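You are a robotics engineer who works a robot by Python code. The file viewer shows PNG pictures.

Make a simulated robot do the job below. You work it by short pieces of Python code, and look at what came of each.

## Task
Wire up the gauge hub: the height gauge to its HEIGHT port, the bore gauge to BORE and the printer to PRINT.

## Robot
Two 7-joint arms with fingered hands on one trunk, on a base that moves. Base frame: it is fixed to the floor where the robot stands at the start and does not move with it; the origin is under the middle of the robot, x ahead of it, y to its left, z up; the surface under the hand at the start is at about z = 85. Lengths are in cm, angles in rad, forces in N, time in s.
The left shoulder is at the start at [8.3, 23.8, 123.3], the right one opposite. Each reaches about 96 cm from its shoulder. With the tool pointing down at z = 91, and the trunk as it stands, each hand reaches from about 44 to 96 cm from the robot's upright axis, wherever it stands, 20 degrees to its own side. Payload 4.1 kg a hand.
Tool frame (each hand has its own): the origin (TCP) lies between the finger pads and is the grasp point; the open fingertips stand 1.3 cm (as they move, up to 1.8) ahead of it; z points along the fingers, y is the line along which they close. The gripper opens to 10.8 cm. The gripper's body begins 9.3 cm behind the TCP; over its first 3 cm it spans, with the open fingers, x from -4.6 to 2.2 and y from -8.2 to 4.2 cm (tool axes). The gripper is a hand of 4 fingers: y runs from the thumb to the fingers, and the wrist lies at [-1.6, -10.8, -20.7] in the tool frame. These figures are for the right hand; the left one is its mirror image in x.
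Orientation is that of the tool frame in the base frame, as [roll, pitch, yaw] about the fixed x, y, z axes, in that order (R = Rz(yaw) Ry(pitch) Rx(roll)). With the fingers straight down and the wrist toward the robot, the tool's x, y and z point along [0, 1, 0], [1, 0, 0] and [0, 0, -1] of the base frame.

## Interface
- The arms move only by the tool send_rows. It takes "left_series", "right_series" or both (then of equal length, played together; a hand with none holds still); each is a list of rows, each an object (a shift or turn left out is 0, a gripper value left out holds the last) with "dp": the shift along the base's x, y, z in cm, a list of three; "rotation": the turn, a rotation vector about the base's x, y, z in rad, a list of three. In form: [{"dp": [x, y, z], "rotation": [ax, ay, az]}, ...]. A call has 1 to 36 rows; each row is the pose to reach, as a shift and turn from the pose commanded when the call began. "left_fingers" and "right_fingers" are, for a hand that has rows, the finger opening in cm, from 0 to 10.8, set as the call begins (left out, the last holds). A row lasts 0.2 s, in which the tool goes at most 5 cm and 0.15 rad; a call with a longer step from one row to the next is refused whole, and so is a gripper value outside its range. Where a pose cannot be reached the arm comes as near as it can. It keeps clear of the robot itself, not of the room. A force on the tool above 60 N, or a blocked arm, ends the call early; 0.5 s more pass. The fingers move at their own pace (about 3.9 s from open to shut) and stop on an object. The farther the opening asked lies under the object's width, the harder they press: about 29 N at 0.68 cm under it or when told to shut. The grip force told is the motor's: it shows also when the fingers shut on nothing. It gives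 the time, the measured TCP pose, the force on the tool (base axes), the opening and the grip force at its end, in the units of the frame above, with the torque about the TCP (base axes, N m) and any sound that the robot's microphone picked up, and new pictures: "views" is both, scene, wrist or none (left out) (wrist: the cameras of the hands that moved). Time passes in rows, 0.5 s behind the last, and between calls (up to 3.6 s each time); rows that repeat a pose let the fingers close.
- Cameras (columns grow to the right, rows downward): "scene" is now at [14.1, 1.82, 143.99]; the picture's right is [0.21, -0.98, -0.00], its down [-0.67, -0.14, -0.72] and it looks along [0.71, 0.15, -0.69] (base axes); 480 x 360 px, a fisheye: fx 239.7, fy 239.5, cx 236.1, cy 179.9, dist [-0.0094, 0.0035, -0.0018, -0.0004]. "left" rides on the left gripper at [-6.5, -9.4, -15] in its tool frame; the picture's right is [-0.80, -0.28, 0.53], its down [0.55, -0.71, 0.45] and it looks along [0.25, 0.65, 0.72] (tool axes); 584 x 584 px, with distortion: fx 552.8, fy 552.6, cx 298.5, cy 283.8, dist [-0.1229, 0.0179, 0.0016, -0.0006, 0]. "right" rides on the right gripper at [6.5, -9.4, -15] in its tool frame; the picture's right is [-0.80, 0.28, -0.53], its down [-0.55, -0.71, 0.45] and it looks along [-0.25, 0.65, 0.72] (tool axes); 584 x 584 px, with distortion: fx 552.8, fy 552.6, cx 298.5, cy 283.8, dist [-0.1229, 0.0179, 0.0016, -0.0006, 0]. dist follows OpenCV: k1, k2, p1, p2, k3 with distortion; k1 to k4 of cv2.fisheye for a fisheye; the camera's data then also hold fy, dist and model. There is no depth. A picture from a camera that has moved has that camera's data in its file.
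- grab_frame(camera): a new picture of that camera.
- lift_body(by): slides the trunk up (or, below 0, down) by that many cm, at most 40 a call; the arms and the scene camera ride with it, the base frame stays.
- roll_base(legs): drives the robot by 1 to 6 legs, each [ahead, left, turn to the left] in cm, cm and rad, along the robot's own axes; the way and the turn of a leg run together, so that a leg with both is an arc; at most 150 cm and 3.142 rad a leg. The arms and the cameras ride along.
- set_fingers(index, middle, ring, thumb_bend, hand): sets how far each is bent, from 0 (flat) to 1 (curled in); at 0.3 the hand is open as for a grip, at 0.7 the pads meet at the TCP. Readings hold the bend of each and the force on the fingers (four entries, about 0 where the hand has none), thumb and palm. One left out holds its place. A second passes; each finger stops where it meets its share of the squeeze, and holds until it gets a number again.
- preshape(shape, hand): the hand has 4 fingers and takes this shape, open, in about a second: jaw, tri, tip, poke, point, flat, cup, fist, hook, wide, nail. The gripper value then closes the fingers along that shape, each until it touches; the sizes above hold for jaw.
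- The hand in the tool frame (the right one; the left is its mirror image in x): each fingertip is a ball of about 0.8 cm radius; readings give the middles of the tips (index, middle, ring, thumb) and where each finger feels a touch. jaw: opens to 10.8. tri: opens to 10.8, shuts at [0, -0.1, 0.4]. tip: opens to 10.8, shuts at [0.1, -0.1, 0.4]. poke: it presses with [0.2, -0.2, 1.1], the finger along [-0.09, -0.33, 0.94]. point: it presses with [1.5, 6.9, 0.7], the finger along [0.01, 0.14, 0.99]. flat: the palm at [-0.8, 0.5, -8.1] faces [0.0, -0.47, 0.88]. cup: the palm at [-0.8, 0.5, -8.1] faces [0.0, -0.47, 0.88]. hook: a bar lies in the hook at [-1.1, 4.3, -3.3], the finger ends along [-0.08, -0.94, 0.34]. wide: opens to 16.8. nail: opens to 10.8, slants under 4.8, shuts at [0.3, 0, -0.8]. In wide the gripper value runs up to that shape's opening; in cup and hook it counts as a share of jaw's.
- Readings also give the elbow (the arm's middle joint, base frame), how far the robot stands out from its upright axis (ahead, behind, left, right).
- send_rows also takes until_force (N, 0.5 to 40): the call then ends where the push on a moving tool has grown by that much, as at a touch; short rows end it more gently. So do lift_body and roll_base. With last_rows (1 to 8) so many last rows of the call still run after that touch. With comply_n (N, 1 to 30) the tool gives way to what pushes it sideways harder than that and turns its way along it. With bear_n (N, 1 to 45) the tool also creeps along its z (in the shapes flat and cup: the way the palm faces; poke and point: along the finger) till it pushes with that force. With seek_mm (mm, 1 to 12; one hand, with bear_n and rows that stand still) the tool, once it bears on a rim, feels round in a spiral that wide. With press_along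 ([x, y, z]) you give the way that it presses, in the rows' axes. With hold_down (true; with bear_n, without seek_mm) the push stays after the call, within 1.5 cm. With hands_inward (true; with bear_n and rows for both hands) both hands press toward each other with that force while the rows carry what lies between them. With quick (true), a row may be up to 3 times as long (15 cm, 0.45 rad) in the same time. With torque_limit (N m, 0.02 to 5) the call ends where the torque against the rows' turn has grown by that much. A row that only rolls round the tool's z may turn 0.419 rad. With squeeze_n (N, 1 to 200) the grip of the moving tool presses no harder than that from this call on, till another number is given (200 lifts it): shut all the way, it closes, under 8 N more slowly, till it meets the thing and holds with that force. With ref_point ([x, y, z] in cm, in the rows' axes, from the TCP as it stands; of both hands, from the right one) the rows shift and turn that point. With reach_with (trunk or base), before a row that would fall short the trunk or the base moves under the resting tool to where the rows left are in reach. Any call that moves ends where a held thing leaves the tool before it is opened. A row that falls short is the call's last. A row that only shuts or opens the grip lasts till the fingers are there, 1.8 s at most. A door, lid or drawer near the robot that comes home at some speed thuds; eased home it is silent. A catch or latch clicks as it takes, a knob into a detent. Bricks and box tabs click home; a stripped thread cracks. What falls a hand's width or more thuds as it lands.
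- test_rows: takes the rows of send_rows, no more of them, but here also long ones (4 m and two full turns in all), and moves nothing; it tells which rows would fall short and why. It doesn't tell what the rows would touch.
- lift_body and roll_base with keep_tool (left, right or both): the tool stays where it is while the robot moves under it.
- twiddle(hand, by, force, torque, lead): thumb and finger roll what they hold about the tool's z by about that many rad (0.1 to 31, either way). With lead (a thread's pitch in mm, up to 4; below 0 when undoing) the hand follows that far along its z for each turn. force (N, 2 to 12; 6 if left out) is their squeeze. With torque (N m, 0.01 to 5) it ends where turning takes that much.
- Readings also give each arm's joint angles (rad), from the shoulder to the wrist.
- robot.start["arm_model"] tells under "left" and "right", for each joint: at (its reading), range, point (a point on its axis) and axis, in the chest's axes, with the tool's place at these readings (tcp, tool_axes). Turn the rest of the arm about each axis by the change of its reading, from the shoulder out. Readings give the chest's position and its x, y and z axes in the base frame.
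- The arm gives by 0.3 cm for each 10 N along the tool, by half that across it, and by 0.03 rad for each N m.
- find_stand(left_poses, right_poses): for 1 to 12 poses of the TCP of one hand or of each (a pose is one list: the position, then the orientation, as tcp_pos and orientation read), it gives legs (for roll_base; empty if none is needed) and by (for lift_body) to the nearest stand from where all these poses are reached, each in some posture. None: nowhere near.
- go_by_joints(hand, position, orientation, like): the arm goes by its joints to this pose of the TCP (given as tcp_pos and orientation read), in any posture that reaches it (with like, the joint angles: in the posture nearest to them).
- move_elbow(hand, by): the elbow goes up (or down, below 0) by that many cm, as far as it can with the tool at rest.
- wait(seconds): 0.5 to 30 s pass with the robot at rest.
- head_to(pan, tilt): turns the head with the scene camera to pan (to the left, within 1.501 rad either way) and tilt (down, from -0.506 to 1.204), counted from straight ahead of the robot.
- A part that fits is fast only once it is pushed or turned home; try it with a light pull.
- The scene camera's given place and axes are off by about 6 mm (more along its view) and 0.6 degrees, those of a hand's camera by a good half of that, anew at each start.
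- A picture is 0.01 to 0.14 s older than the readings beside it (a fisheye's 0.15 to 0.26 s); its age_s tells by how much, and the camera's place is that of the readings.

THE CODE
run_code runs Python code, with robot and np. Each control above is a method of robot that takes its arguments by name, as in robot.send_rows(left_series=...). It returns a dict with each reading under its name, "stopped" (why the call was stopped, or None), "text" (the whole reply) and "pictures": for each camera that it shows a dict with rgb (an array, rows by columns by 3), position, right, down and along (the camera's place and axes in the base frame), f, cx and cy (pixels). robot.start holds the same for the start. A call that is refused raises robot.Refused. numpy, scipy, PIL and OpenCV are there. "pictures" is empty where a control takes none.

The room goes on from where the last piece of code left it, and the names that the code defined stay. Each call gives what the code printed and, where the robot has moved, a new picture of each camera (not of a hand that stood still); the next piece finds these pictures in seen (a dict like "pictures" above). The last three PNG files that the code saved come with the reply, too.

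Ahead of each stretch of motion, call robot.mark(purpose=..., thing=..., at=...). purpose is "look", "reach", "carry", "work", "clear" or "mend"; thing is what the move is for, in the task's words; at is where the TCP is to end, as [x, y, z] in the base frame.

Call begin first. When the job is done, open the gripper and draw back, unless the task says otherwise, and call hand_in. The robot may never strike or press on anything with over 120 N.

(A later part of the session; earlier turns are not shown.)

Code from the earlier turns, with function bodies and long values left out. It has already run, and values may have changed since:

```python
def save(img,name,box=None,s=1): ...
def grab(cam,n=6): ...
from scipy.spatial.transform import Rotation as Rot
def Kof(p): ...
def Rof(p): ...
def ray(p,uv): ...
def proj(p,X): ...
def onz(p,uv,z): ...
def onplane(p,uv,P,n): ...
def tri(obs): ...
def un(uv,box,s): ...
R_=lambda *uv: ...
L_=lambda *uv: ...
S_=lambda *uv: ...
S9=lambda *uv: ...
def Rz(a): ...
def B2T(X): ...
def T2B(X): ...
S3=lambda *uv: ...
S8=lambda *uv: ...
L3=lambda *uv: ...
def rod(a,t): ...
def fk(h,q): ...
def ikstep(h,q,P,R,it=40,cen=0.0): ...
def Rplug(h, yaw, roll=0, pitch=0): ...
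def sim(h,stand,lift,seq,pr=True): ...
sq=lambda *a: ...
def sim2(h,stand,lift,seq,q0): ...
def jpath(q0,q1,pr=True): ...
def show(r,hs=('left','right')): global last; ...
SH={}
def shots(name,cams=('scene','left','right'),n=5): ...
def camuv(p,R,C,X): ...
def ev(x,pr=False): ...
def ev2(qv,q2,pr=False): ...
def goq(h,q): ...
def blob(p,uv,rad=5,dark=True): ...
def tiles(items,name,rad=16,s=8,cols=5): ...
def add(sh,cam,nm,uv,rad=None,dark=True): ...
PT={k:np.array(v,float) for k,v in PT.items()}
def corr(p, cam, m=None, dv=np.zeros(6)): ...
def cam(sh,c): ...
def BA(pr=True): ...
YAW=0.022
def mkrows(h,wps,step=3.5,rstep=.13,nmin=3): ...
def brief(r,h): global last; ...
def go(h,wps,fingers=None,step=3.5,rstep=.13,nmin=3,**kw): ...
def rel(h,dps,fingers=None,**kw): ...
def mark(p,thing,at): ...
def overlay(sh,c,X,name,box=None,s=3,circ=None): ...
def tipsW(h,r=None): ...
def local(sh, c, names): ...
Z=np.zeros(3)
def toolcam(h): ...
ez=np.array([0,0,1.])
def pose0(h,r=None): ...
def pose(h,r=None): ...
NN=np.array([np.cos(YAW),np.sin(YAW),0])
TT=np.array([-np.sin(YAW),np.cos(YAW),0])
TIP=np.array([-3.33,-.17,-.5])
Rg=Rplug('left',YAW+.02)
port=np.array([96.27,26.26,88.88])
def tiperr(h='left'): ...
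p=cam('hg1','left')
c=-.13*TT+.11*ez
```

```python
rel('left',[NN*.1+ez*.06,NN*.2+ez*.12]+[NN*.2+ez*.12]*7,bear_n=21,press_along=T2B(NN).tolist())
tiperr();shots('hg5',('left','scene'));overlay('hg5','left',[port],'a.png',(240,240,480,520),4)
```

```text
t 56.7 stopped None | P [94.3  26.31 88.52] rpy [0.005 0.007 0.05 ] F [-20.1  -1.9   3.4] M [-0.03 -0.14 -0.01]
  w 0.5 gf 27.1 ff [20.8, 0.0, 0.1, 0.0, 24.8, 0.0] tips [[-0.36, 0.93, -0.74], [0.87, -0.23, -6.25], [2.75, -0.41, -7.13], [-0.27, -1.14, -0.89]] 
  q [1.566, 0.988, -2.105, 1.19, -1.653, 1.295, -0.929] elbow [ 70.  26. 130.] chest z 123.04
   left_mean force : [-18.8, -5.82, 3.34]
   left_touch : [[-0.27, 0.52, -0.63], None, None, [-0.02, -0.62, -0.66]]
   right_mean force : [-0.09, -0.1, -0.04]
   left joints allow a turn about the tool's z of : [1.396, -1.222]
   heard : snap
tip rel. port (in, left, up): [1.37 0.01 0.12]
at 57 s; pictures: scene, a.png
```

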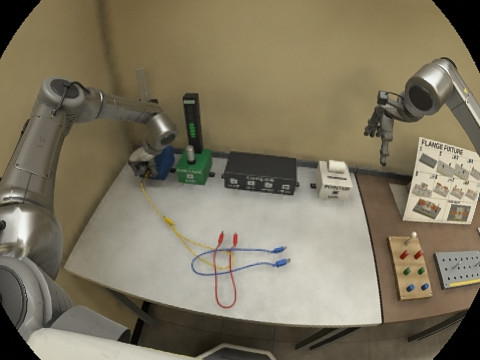

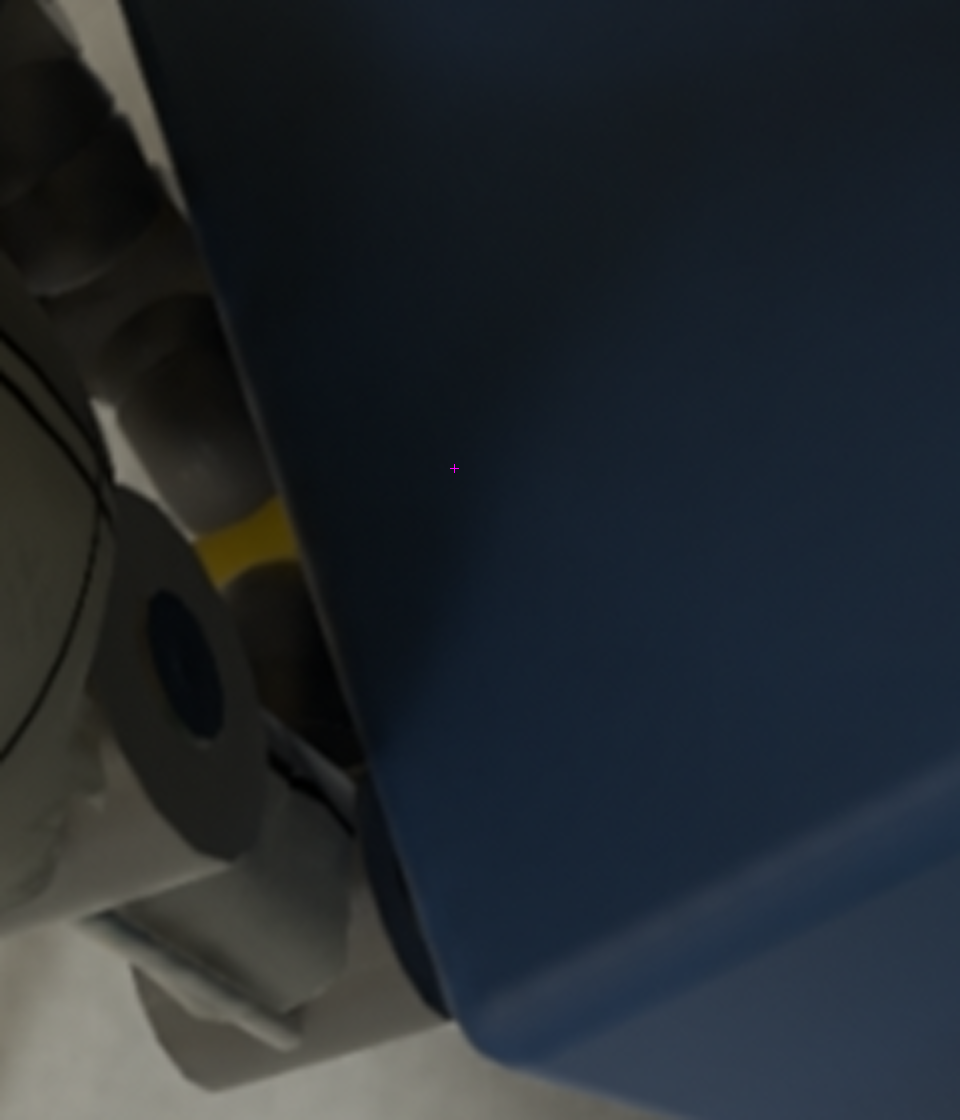

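```python
def fax(h='left'):
    F=B2T(last.get(h+'_mean force',last[h+'_contact_force']));return np.array([F@NN,F@TT,F[2]])
rel('left',[-NN*.15,-NN*.3,-NN*.36]);f1=fax()[0];print(f1)
if f1<2:
    k=(f1+19.7)/.36;x=min(.25,(3-f1)/k);print(k,x);rel('left',[-NN*x*.5,-NN*x])
tiperr()
```

```text
t 57.8 stopped None | P [94.27 26.24 88.52] rpy [0.003 0.006 0.05 ] F [-13.4  -1.4   4.3] M [-0.01 -0.12  0.04]
  w 0.55 gf 27.3 ff [22.2, 0.0, 0.1, 0.1, 26.0, 0.0] tips [[-0.36, 0.93, -0.74], [0.87, -0.23, -6.25], [2.75, -0.41, -7.13], [-0.27, -1.14, -0.89]] 
  q [1.567, 0.991, -2.107, 1.201, -1.656, 1.293, -0.922] elbow [ 69.  26. 130.] chest z 122.84
   left_touch : [[-0.33, 0.51, -0.58], None, None, [-0.09, -0.62, -0.62]]
   left joints allow a turn about the tool's z of : [1.396, -1.222]
-13.425013225313478
17.43051881857367 0.25
t 58.7 stopped None | P [94.28 26.25 88.47] rpy [0.003 0.005 0.05 ] F [-8.4 -0.3  3. ] M [-0.03 -0.05  0.03]
  w 0.55 gf 27.0 ff [22.8, 0.0, 0.1, 0.1, 26.1, 0.1] tips [[-0.36, 0.93, -0.74], [0.87, -0.23, -6.25], [2.75, -0.41, -7.13], [-0.27, -1.14, -0.89]] 
  q [1.569, 0.995, -2.107, 1.208, -1.66, 1.293, -0.916] elbow [ 69.  26. 130.] chest z 122.9
   left_touch : [[-0.25, 0.43, -0.59], None, None, [-0.12, -0.64, -0.65]]
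   left joints allow a turn about the tool's z of : [1.396, -1.222]
tip rel. port (in, left, up): [ 1.35 -0.05  0.07]
at 59 s; pictures: scene
```

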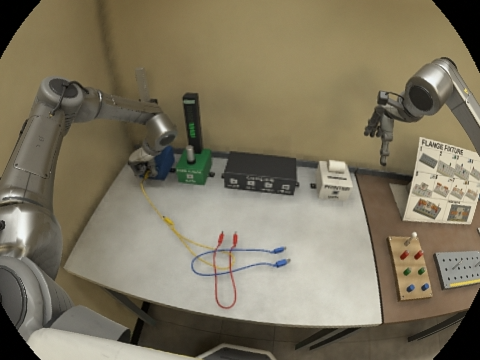

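```python
rel('left',[-NN*.25+ez*.04,-NN*.5+ez*.08,-NN*.63+ez*.1]);tiperr()
```

```text
t 59.8 stopped None | P [94.17 26.28 88.55] rpy [0.002 0.002 0.052] F [6.5 0.6 0.1] M [-0.03  0.02  0.03]
  w 0.52 gf 26.6 ff [23.4, 0.0, 0.0, 0.0, 26.1, 0.1] tips [[-0.36, 0.93, -0.74], [0.87, -0.23, -6.25], [2.75, -0.41, -7.13], [-0.27, -1.14, -0.89]] 
  q [1.578, 1.005, -2.108, 1.23, -1.665, 1.293, -0.902] elbow [ 69.  26. 130.] chest z 123.01
   left_touch : [[-0.28, 0.56, -0.57], None, None, [-0.09, -0.52, -0.57]]
   left joints allow a turn about the tool's z of : [1.396, -1.396]
tip rel. port (in, left, up): [ 1.24 -0.01  0.17]
at 60 s; pictures: scene
```

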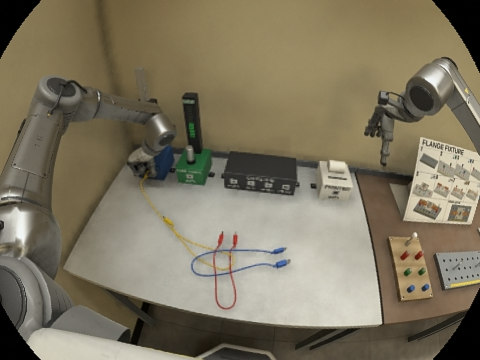

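```python
P,R=pose('left')
mark('clear','height gauge cable plug',P+[-2,0,3])
rel('left',[NN*.28]*3,fingers=2.3)
mark('reach','other plug of the height gauge cable',[78.5,11.6,85.1])
go('left',[(P+[-1.2,0,2.5],R),([84.5,18.5,93],Rplug('left',.1))],step=2.5)
shots('hg6',('left','scene'));overlay('hg6','left',[port,port-NN*2.9],'a.png',(384,20,584,220),5)
```

```text
t 60.9 stopped None | P [94.14 26.28 88.39] rpy [0.002 0.006 0.047] F [-0.6 -0.5 -0.4] M [-0.03 -0.   -0.03]
  w 2.56 gf 0.1 ff [0.0, 0.1, 0.0, 0.0, 0.0, 0.0] tips [[-0.23, 1.94, -0.84], [0.88, -0.34, -5.81], [2.75, -0.72, -6.64], [0.02, -2.06, -0.92]] 
  q [1.573, 1.0, -2.108, 1.222, -1.663, 1.293, -0.909] elbow [ 69.  26. 130.] chest z 122.83
   left_mean force : [1.26, 0.3, 0.82]
   right_mean force : [0.17, 0.2, 0.17]
   left joints allow a turn about the tool's z of : [1.396, -1.396]
t 63.0 stopped None | P [84.48 18.44 92.96] rpy [-0.005 -0.004  0.1  ] F [-0.5  0.2 -1. ] M [ 0.01 -0.02  0.01]
  w 2.28 gf 0.0 ff [0.0, 0.1, 0.0, 0.0, 0.1, 0.1] tips [[-0.16, 1.89, -0.7], [0.93, -0.41, -5.18], [2.65, -0.8, -6.07], [0.02, -2.06, -0.92]] 
  q [1.728, 1.075, -2.122, 1.676, -1.66, 1.433, -0.543] elbow [ 67.  27. 136.] chest z 122.8
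   left joints allow a turn about the tool's z of : [1.92, -4.014]
at 63 s; pictures: scene, left, a.png
```

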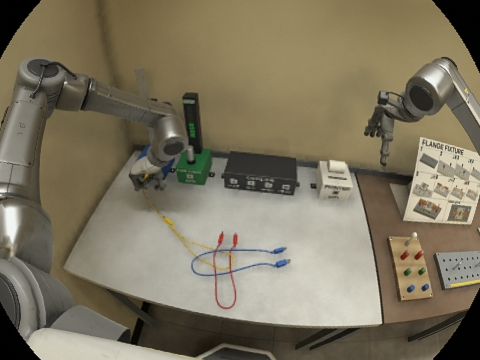

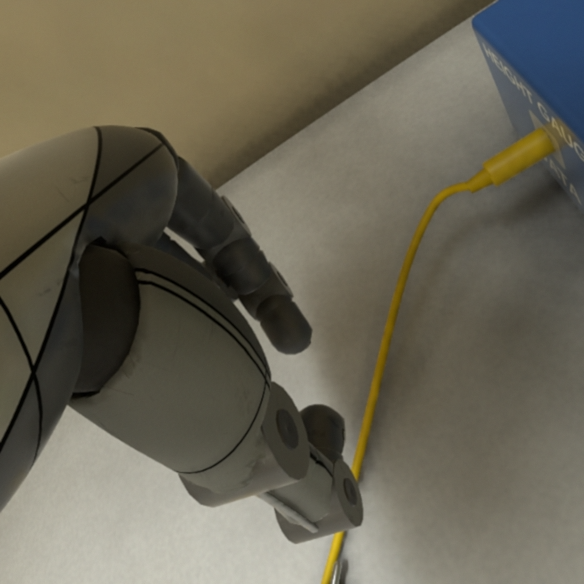

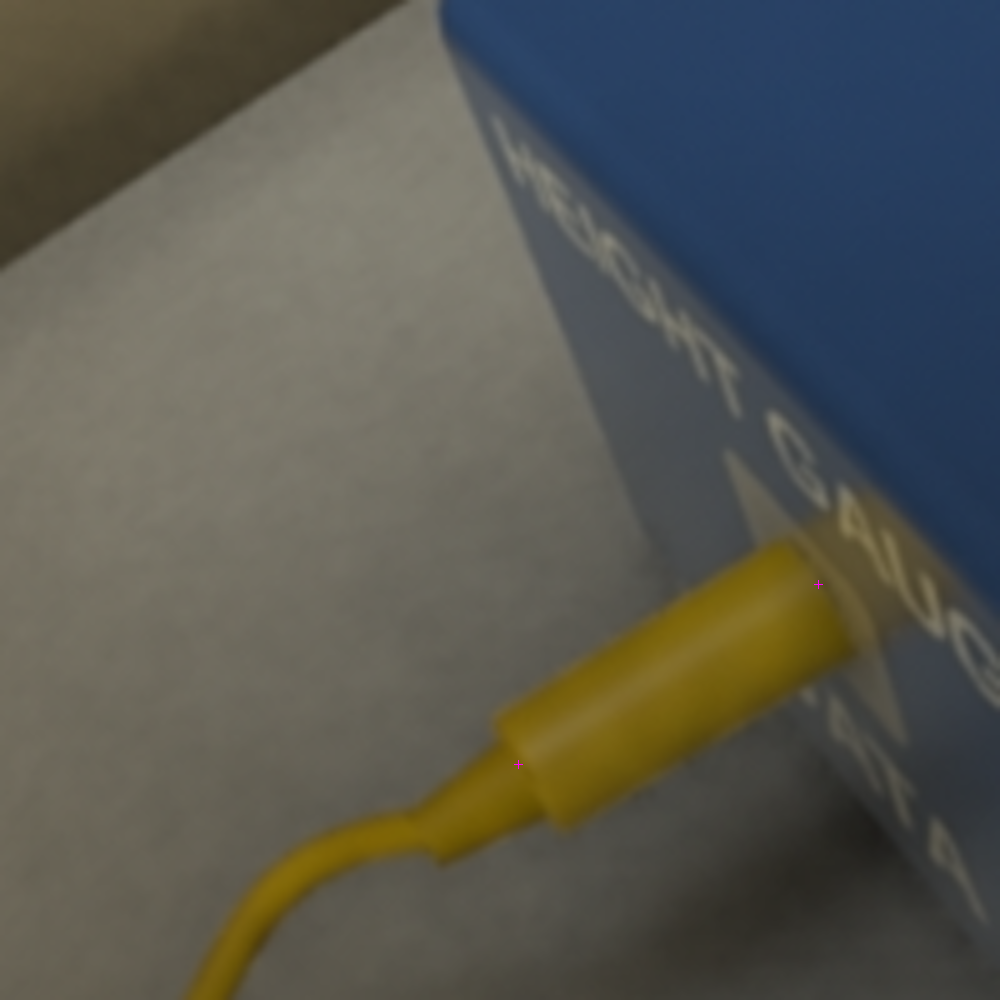

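```python
u=PT['y1t']-PT['y1c'];yw=np.arctan2(u[1],u[0]);u=np.array([np.cos(yw),np.sin(yw),0]);G=PT['y1t']-3.3*u;G[2]=87.8
go('left',[(G,Rplug('left',yw,.05))],step=2.5)
shots('y1a',('left','scene'));overlay('y1a','left',[PT['y1t'],PT['y1c']],'a.png',(240,280,500,540),4)
save(SH['hg6']['scene']['rgb'],'b.png',(130,190,300,320),7)
```

```text
t 66.5 stopped None | P [78.35 11.81 87.94] rpy [ 0.056 -0.001  1.194] F [-0.7 -0.1  0.1] M [-0.   -0.02  0.  ]
  w 2.28 gf 0.1 ff [0.0, 0.0, 0.1, 0.0, 0.0, 0.0] tips [[-0.16, 1.89, -0.7], [0.93, -0.41, -5.18], [2.65, -0.8, -6.07], [0.02, -2.06, -0.92]] 
  q [1.52, 0.958, -2.047, 1.456, -1.086, 1.534, 0.236] elbow [ 70.  25. 128.] chest z 122.86
   left joints allow a turn about the tool's z of : [3.665, -2.793]
at 66 s; pictures: scene, left, a.png, b.png
```

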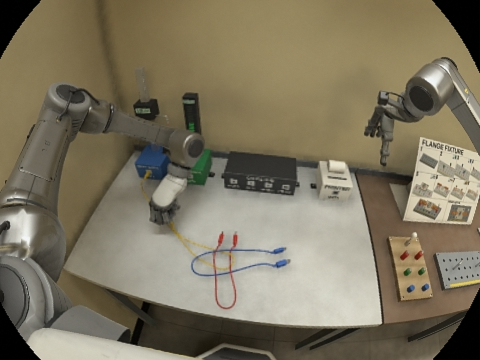

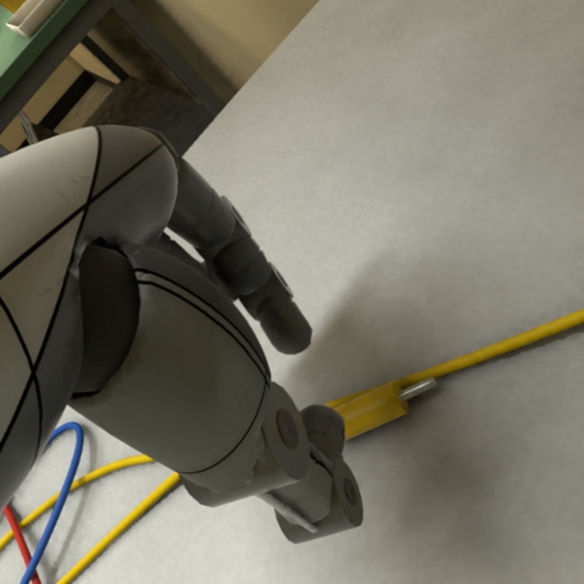

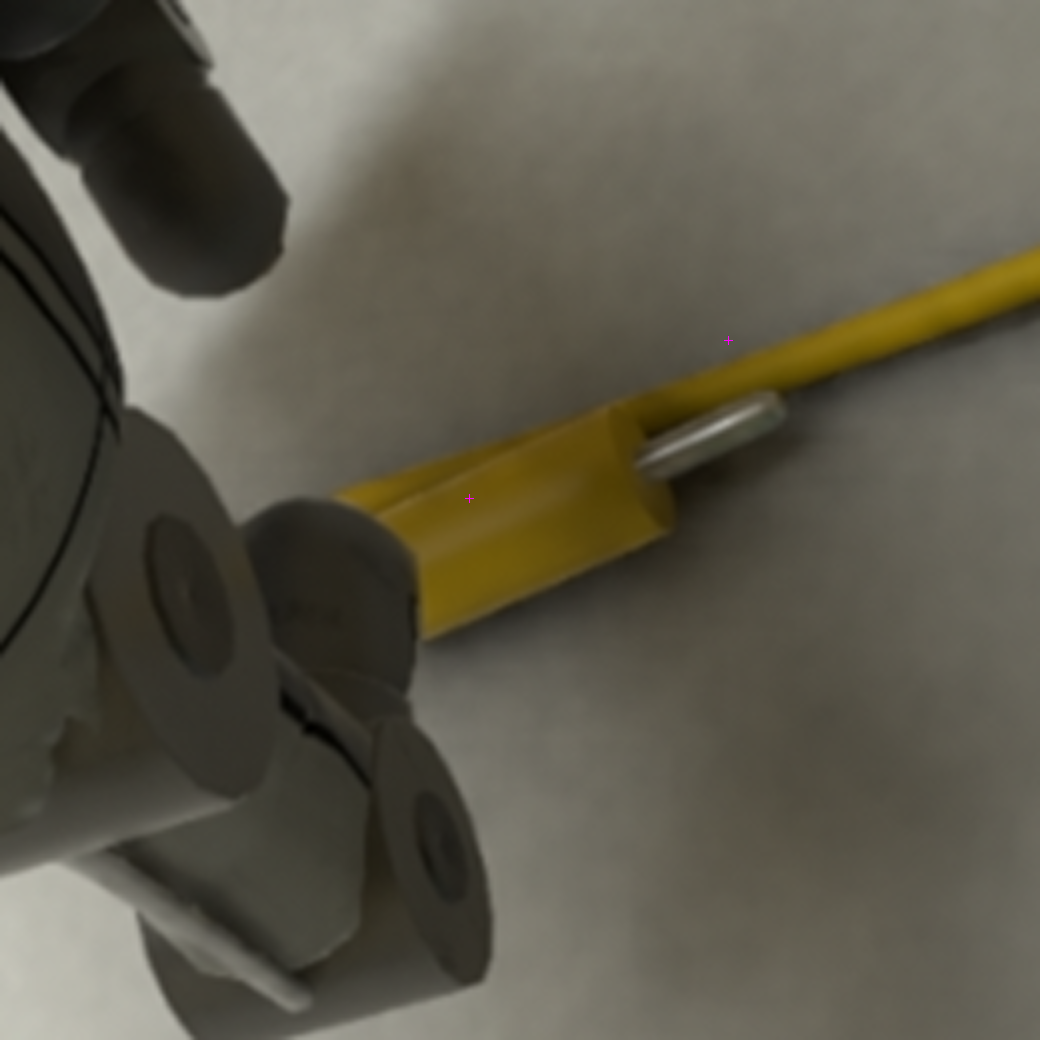

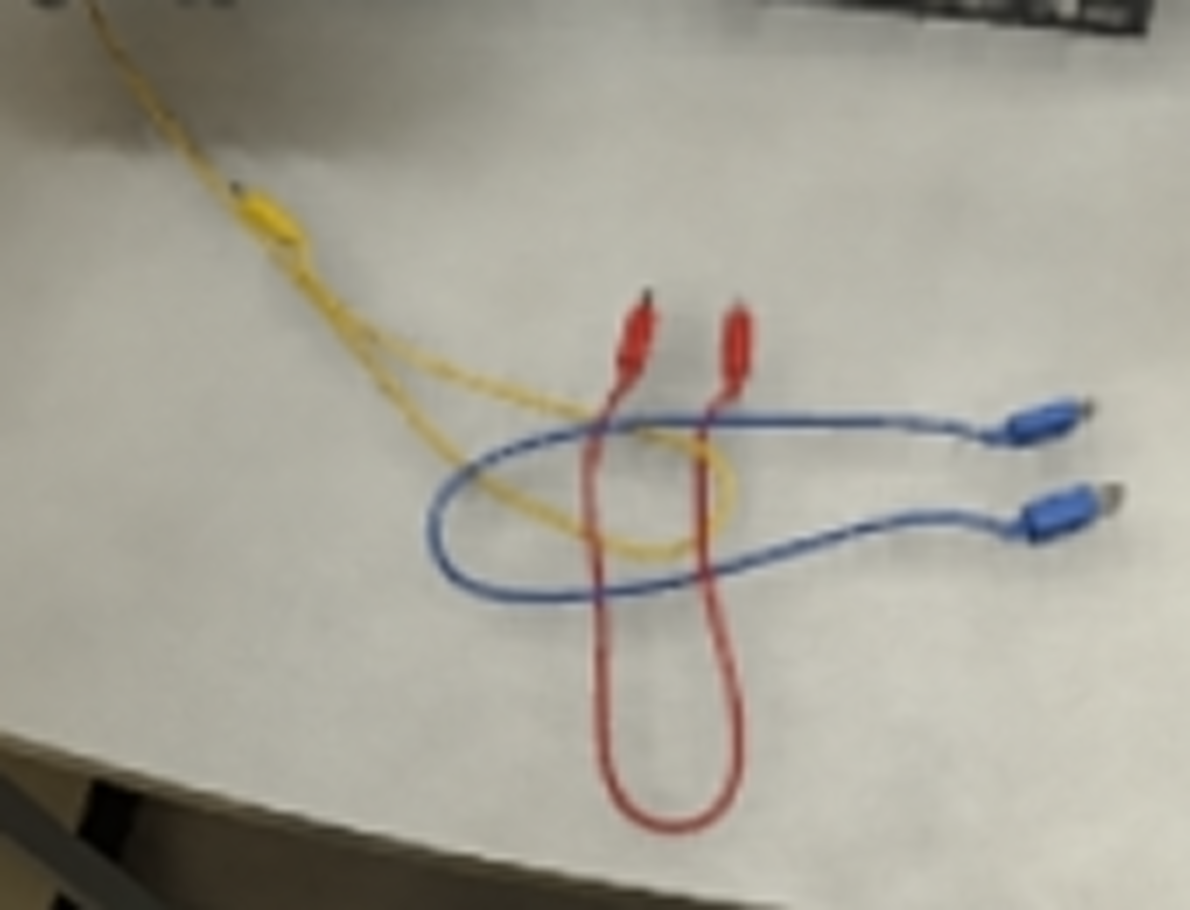

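```python
def plugpose(sh,uvs,box=(240,280),s=4,h='left',z=85.52):
    P,R=pose(h);tc=toolcam(h);out=[]
    for uv in uvs:
        o=P+R@tc['position'];dd=R@ray(tc,un(uv,box,s));out.append(o+dd*(z-o[2])/dd[2])
    t_,f_=out;u=(t_-f_)/np.linalg.norm(t_-f_);print('tip',t_,'front',f_,'yaw',np.arctan2(u[1],u[0]),'tool',(t_-P)@R,(f_-P)@R)
    return t_,f_,u,np.arctan2(u[1],u[0])
t_,f_,u,yw=plugpose('y1a',[(788,403),(644,464)])
v=np.cross(ez,u);G=f_-1.95*u;Rg=Rplug('left',yw,.05)
at=lambda X,z:np.array([X[0],X[1],z])
go('left',[(at(G-.2*v,86.5),Rg),(at(G-.5*v,85.6),Rg),(at(G-1.7*v,85.52),Rg),(at(G-2.0*v,85.15),Rg)],fingers=1.8,step=.5)
shots('y1b',('left',));save(SH['y1b']['left']['rgb'],'a.png',(240,280,500,540),4)
```

```text
tip [80.444 14.697 85.52 ] front [79.746 13.503 85.52 ] yaw 1.0418206290622722 tool [-3.449 -1.013  2.371] [-2.082 -0.804  2.381]
t 69.0 stopped None | P [80.57 10.71 85.17] rpy [0.048 0.004 1.046] F [0.1 0.1 0.8] M [ 0.02 -0.    0.02]
  w 1.84 gf 0.0 ff [0.2, 0.1, 0.1, 0.0, 0.0, 0.0] tips [[-0.22, 1.65, -0.72], [0.93, -0.41, -5.18], [2.74, -0.76, -5.89], [-0.08, -1.85, -0.89]] 
  q [1.489, 0.862, -2.044, 1.36, -1.154, 1.536, 0.115] elbow [ 71.  22. 126.] chest z 122.86
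   left joints allow a turn about the tool's z of : [4.014, -5.061]
at 69 s; pictures: scene, left, a.png
```

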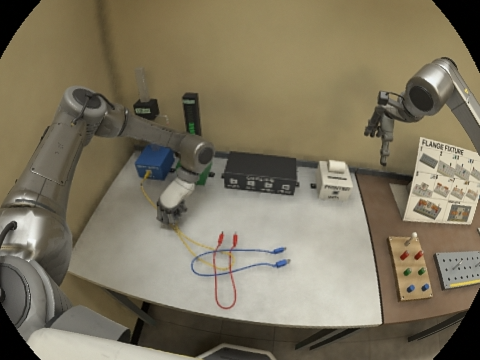

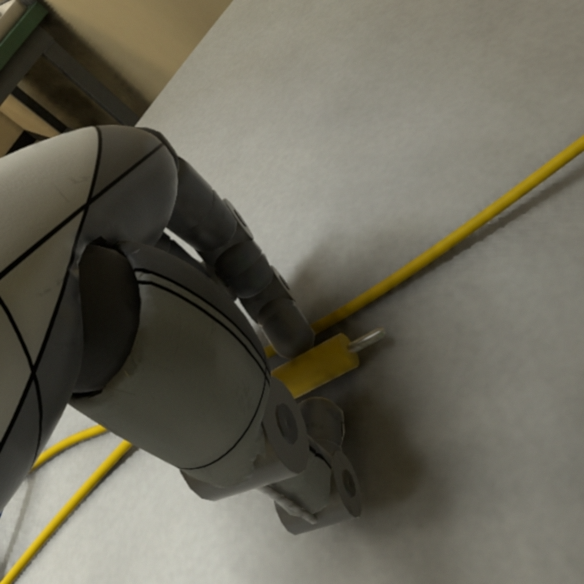

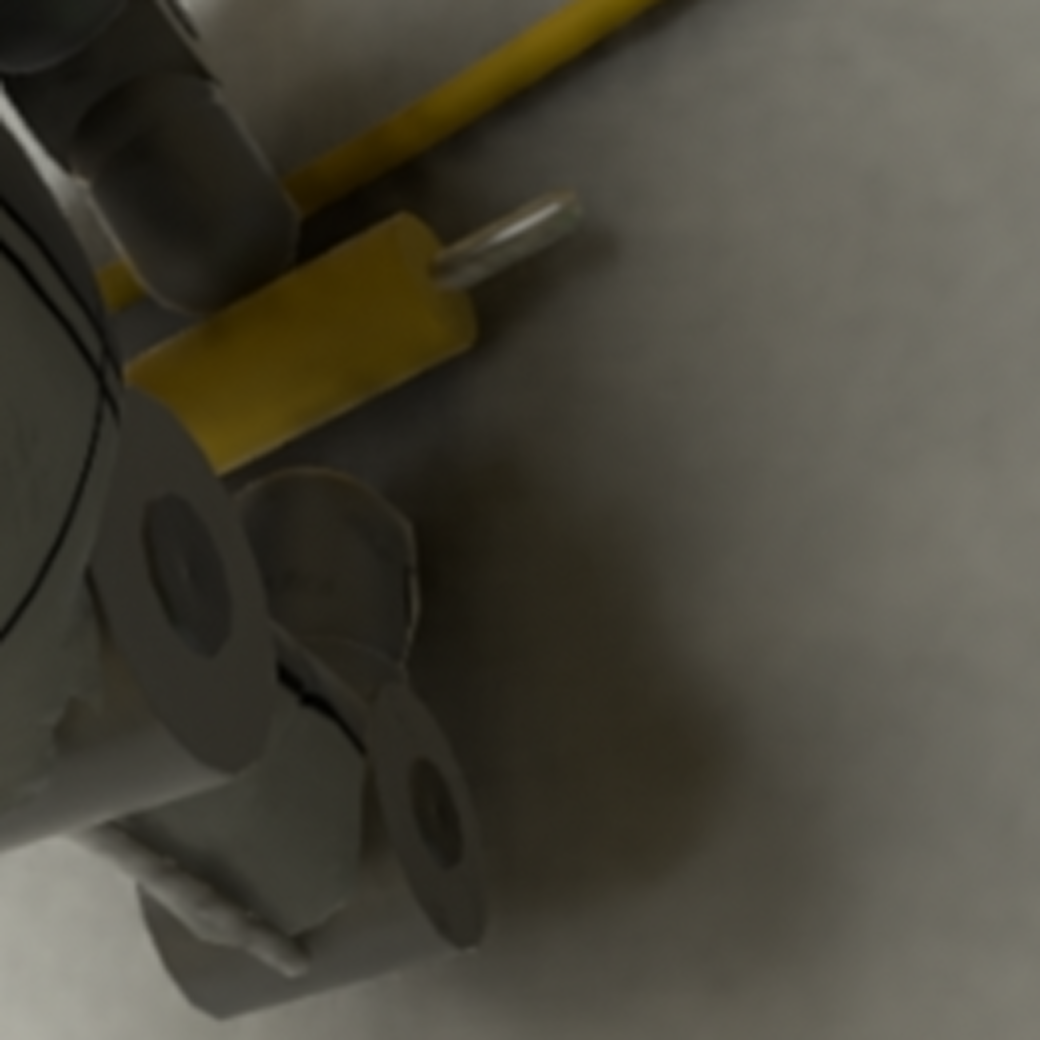

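```python
t_,f_,u,yw=plugpose('y1b',[(580,203),(438,279)]);P,R=pose('left')
G=P+u*(np.dot(f_-P,u)-1.95)-.15*v;G[2]=P[2]-.12
go('left',[(G,Rplug('left',yw,.05))],nmin=2)
rel('left',[Z]*6,fingers=0,squeeze_n=6,bear_n=4)
shots('y1c',('left',));save(SH['y1c']['left']['rgb'],'a.png',(240,280,500,540),4)
```

```text
tip [82.142 13.476 85.52 ] front [81.371 12.392 85.52 ] yaw 0.952537065079442 tool [-3.179  0.047 -0.365] [-1.855  0.17  -0.354]
t 70.0 stopped None | P [80.62 10.42 85.12] rpy [0.052 0.004 0.946] F [-0.3  0.3  1.5] M [-0.   -0.01 -0.01]
  w 1.95 gf 0.0 ff [0.1, 0.0, 0.1, 0.1, 0.9, 0.0] tips [[-0.19, 1.65, -0.78], [0.93, -0.41, -5.18], [2.74, -0.76, -5.89], [-0.08, -1.73, -0.92]] 
  q [1.501, 0.845, -2.051, 1.379, -1.201, 1.538, 0.07] elbow [ 72.  22. 127.] chest z 122.84
   left_touch : [None, None, None, [-0.59, -1.23, 0.01]]
   left joints allow a turn about the tool's z of : [3.84, -5.061]
t 72.2 stopped None | P [80.58 10.38 85.14] rpy [0.052 0.003 0.948] F [-0.5  1.4  5.5] M [0.03 0.04 0.  ]
  w 0.65 gf 6.0 ff [5.4, 0.0, 0.0, 0.0, 5.9, 0.1] tips [[-0.22, 1.29, -0.8], [0.9, -0.37, -6.29], [2.69, -0.44, -7.15], [-0.21, -1.06, -0.88]] 
  q [1.501, 0.845, -2.049, 1.377, -1.201, 1.538, 0.073] elbow [ 72.  22. 127.] chest z 122.84
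   left_mean force : [-0.81, 1.5, 3.98]
   left_touch : [[-0.31, 0.82, -0.6], None, None, [-0.23, -0.44, -0.73]]
   right_mean force : [-0.48, 0.02, -0.07]
   left joints allow a turn about the tool's z of : [3.84, -5.236]
at 72 s; pictures: scene, left, a.png
```

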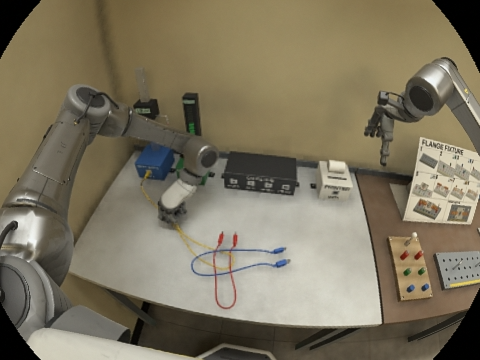

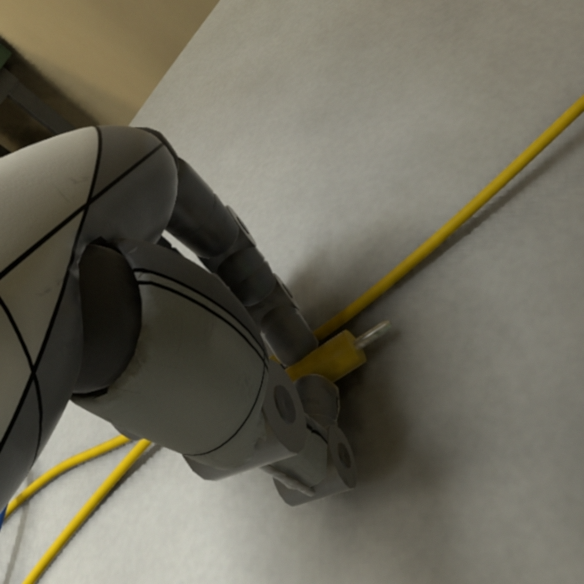

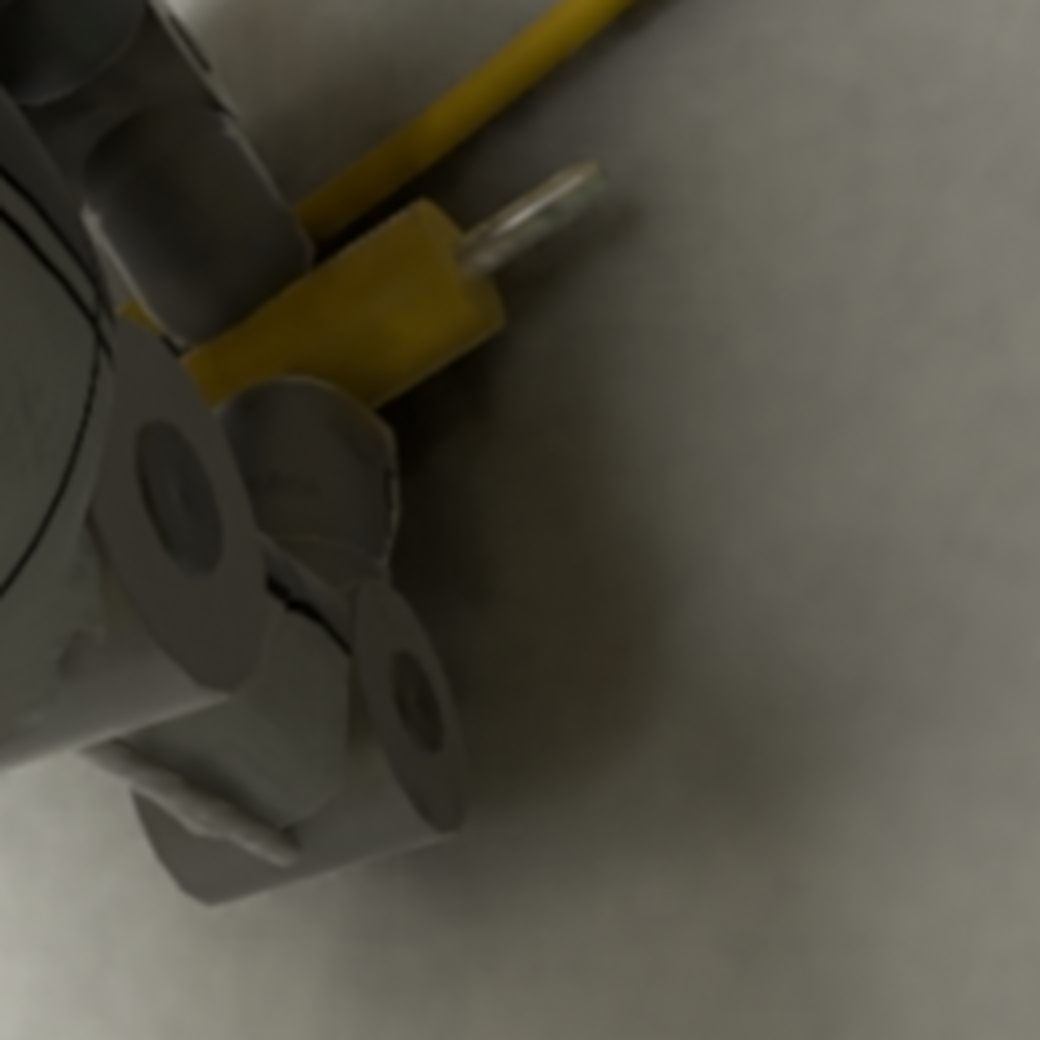

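```python
t_,f_,u,yw=plugpose('y1c',[(606,172),(463,262)]);P,R=pose('left')
Rg=Rplug('left',YAW,-.3);port=PT['HEIGHT'].copy()
mark('carry','height gauge cable plug to the HEIGHT port',port-4*NN)
rel('left',[ez*.4,ez*1.1,ez*1.9,ez*2.7])
assert last['left_grip_width']>.4
go('left',[([84,9,104],Rplug('left',.5,-.05)),([86,6,112],Rplug('left',.2,-.12)),([87.5,0,102],Rplug('left',.05,-.22)),([87,-9,95],Rg),([84,-17,93],Rg)],step=3,rstep=.11,squeeze_n=14)
shots('he0',('left','scene'));overlay('he0','left',[PT[k] for k in ['HEIGHT','AUX','BORE','BG']],'a.png',(284,0,584,440),3)
save(SH['he0']['left']['rgb'],'b.png',(240,280,500,540),4)
```

```text
tip [82.513 13.279 85.52 ] front [81.701 12.175 85.52 ] yaw 0.9367090483504452 tool [-3.482  0.146 -0.385] [-2.111  0.161 -0.38 ]
t 73.4 stopped None | P [80.66 10.5  87.76] rpy [0.049 0.002 0.948] F [-0.5  0.2  0.9] M [-0.01  0.    0.01]
  w 0.55 gf 6.5 ff [4.7, 0.1, 0.0, 0.1, 4.9, 0.0] tips [[-0.22, 1.29, -0.8], [0.98, -0.34, -6.27], [2.73, -0.42, -6.98], [-0.21, -1.06, -0.88]] 
  q [1.543, 0.88, -2.039, 1.421, -1.192, 1.569, 0.08] elbow [ 71.  23. 128.] chest z 122.84
   left_touch : [[-0.28, 0.64, -0.62], None, None, [-0.2, -0.42, -0.61]]
   left joints allow a turn about the tool's z of : [3.665, -5.061]
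t 78.3 stopped None | P [ 84.11 -17.11  93.12] rpy [-0.3   -0.     0.027] F [ 0.5 -0.1 -0.2] M [ 0.02 -0.01 -0.01]
  w 0.5 gf 14.4 ff [12.1, 0.1, 0.0, 0.0, 12.2, 0.0] tips [[-0.28, 1.22, -0.78], [0.91, -0.19, -6.34], [2.7, -0.37, -7.02], [-0.19, -0.93, -0.91]] 
  q [1.719, 0.518, -1.822, 1.47, -1.401, 1.417, -0.291] elbow [ 75.   7. 132.] chest z 122.91
   left_touch : [[-0.2, 0.7, -0.61], None, None, [-0.11, -0.39, -0.66]]
   left joints allow a turn about the tool's z of : [4.712, -5.934]
at 78 s; pictures: scene, left, a.png, b.png
```

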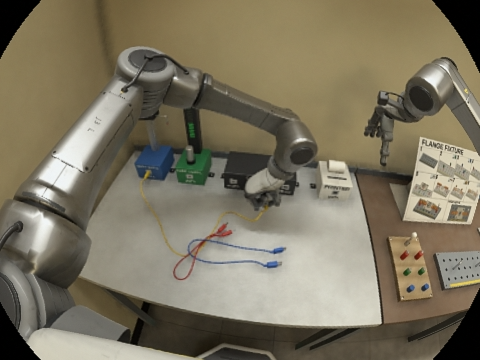

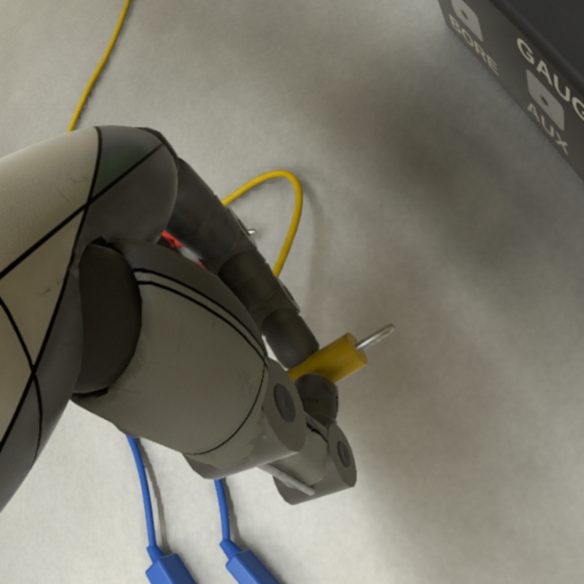

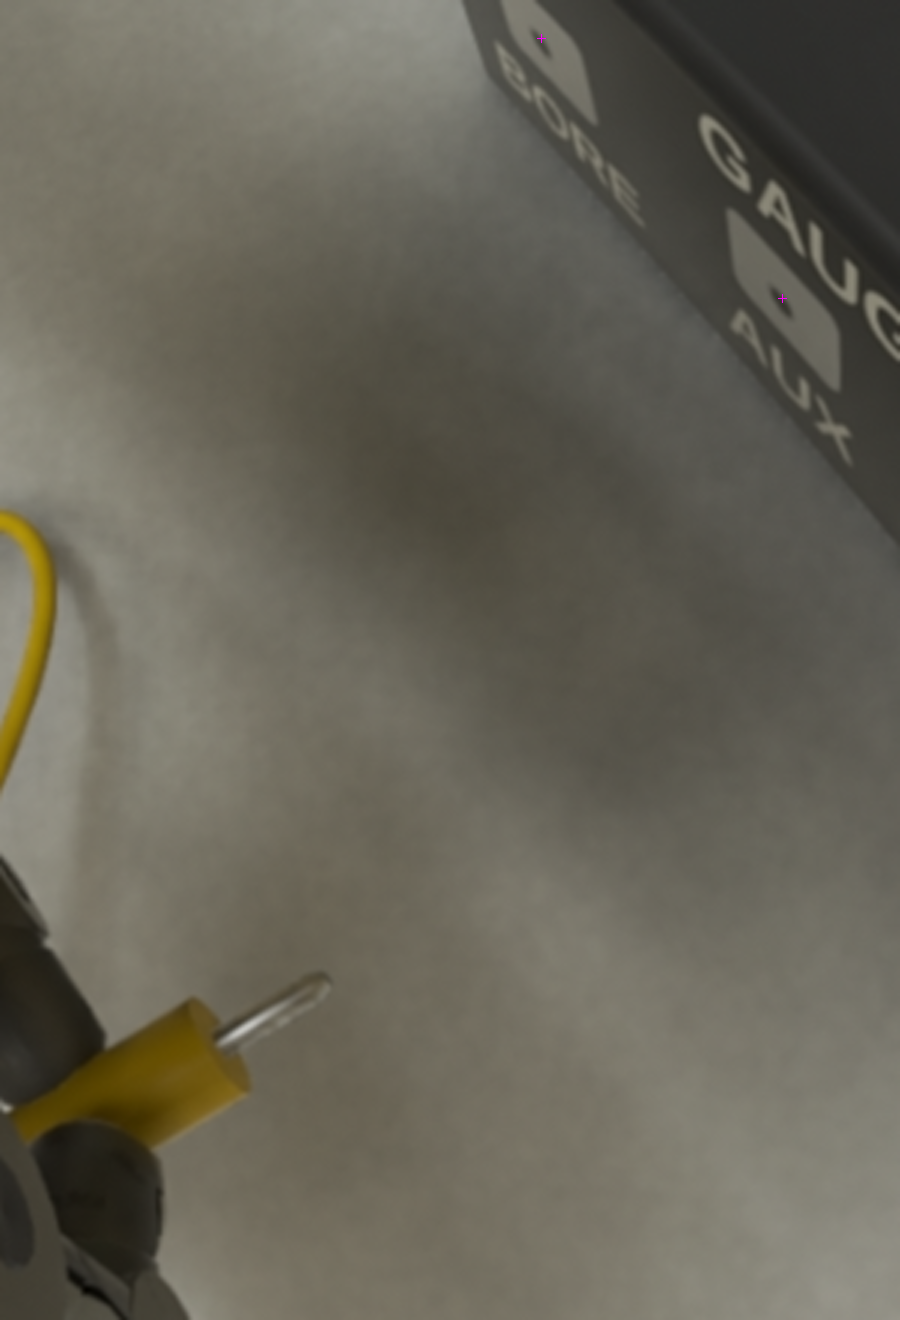

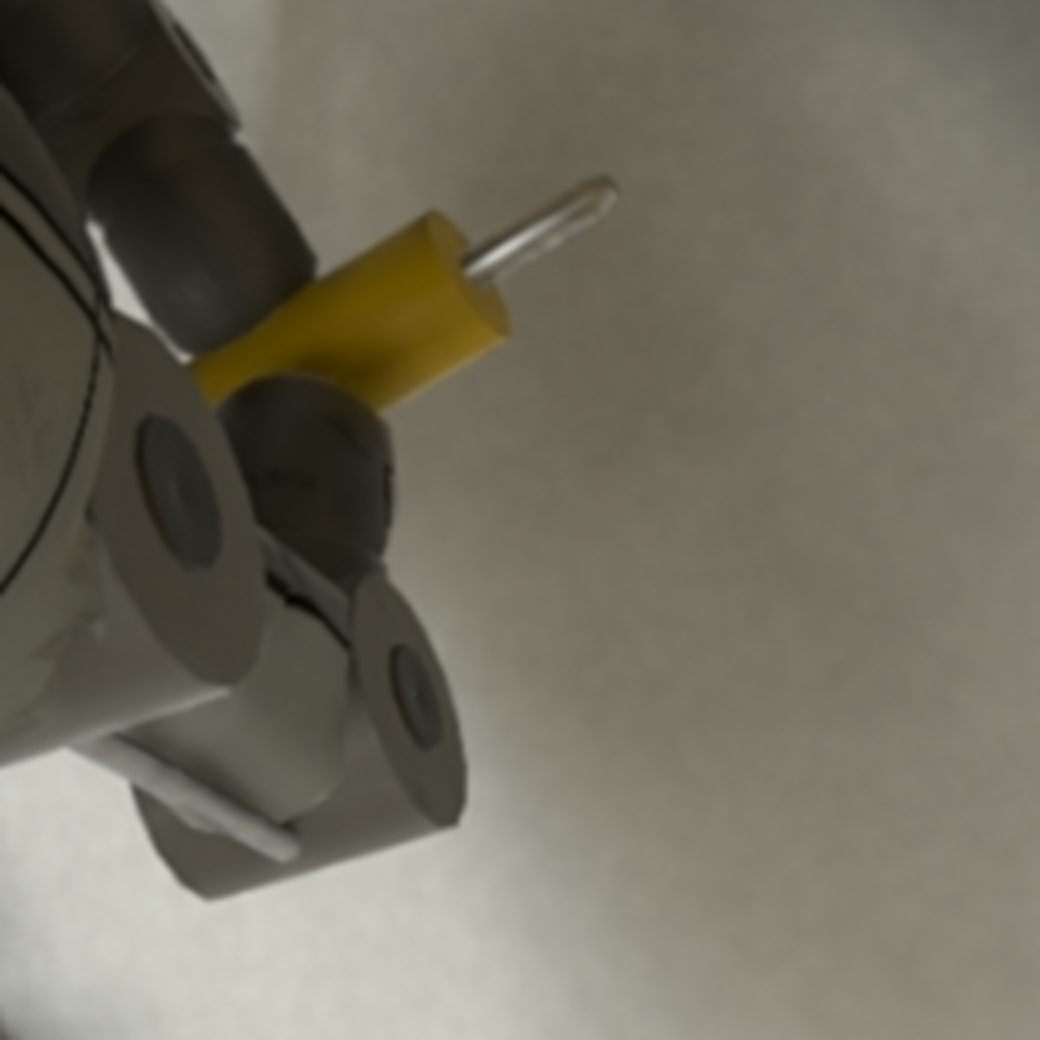

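```python
add('he0','left','BORE',un((542,45),(284,0),3),6);add('he0','left','AUX',un((782,301),(284,0),3),7)
BA(False);tc=toolcam('left')
def inhand(uvs,z=-.45,box=(240,280),s=4,h='left'):
    t_,f_=[onz(toolcam(h),un(uv,box,s),z) for uv in uvs];a=(t_-f_)/np.linalg.norm(t_-f_);print('in hand',t_,f_,a);return t_,a
inhand([(596,210),(456,294)])
TIP,a=inhand([(617,185),(470,272)])
def Rins(h,a,roll):
    x=np.array([-1.,0,0]) if h=='left' else np.array([1.,0,0])
    return Rplug(h,YAW,roll)@Rot.from_rotvec(np.cross(a,x)).as_matrix()
Rg=Rins('left',a,-.3);port=PT['HEIGHT']+[0,0,.05]
Pg=port-.7*NN-Rg@TIP
go('left',[(Pg-3*NN+[0,0,.6],Rg),(Pg,Rg)],step=1.8)
e=tiperr();shots('he1',('left','scene'))
overlay('he1','left',[port],'a.png',(240,280,500,540),4)
save(SH['he1']['scene']['rgb'],'b.png',(130,170,300,300),7)
```

```text
chi2 76.81136960750305 dof 143
scene [-0.225  0.217 -0.722] [-5.461 -1.646 -5.939] sd [0.27 0.27 0.18]
left [-0.169  0.206  0.216] [-4.432 -1.88   4.051] sd [0.08 0.08 0.09]
right [ 0.03   0.103 -0.368] [ 0.026 -5.205  6.888] sd [0.18 0.18 0.18]
AUX [ 96.78 -10.97  88.88] [0.07 0.06 0.1 ]
Ac [ 70.78 -23.43  86.14] [0.26 0.14 0.37]
BG [96.41 10.15 88.89] [0.12 0.06 0.12]
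BORE [96.67 -5.17 88.88] [0.07 0.06 0.09]
Bc [ 74.59 -22.02  86.12] [0.29 0.13 0.38]
HEIGHT [ 96.89 -16.77  88.88] [0.08 0.08 0.1 ]
HG [96.24 26.26 88.86] [0.11 0.12 0.12]
PR [ 97.41 -39.84  88.86] [0.12 0.12 0.12]
PRINT [ 97.01 -22.55  88.89] [0.09 0.09 0.1 ]
r1c [75.86 -5.64 85.52] [0.11 0.09 0.07]
r2c [76.55 -9.47 85.52] [0.12 0.1  0.07]
y1c [78.7  12.11 85.52] [0.04 0.04 0.05]
y1t [79.71 14.68 85.54] [0.04 0.04 0.06]
y2c [75.05 13.53 85.52] [0.04 0.04 0.05]
y2t [76.08 16.09 85.54] [0.04 0.04 0.06]
in hand [-3.294 -0.134 -0.45 ] [-1.976 -0.094 -0.45 ] [-1.   -0.03  0.  ]
in hand [-3.532 -0.044 -0.45 ] [-2.156  0.01  -0.45 ] [-0.999 -0.039  0.   ]
t 80.4 stopped None | P [ 92.6  -16.98  88.28] rpy [-0.295  0.009  0.053] F [-0.2  0.2 -0.8] M [0.04 0.04 0.02]
  w 0.5 gf 14.3 ff [12.0, 0.1, 0.1, 0.1, 11.9, 0.0] tips [[-0.28, 1.22, -0.78], [0.91, -0.19, -6.34], [2.7, -0.37, -7.02], [-0.19, -0.93, -0.91]] 
  q [1.611, 0.403, -1.838, 1.073, -1.407, 1.419, -0.534] elbow [ 76.   5. 126.] chest z 122.92
   left_touch : [[-0.27, 0.68, -0.59], None, None, [-0.2, -0.48, -0.61]]
   left joints allow a turn about the tool's z of : [4.538, -6.283]
tip rel. port (in, left, up): [-0.77  0.08 -0.24]
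at 80 s; pictures: scene, left, a.png, b.png
```

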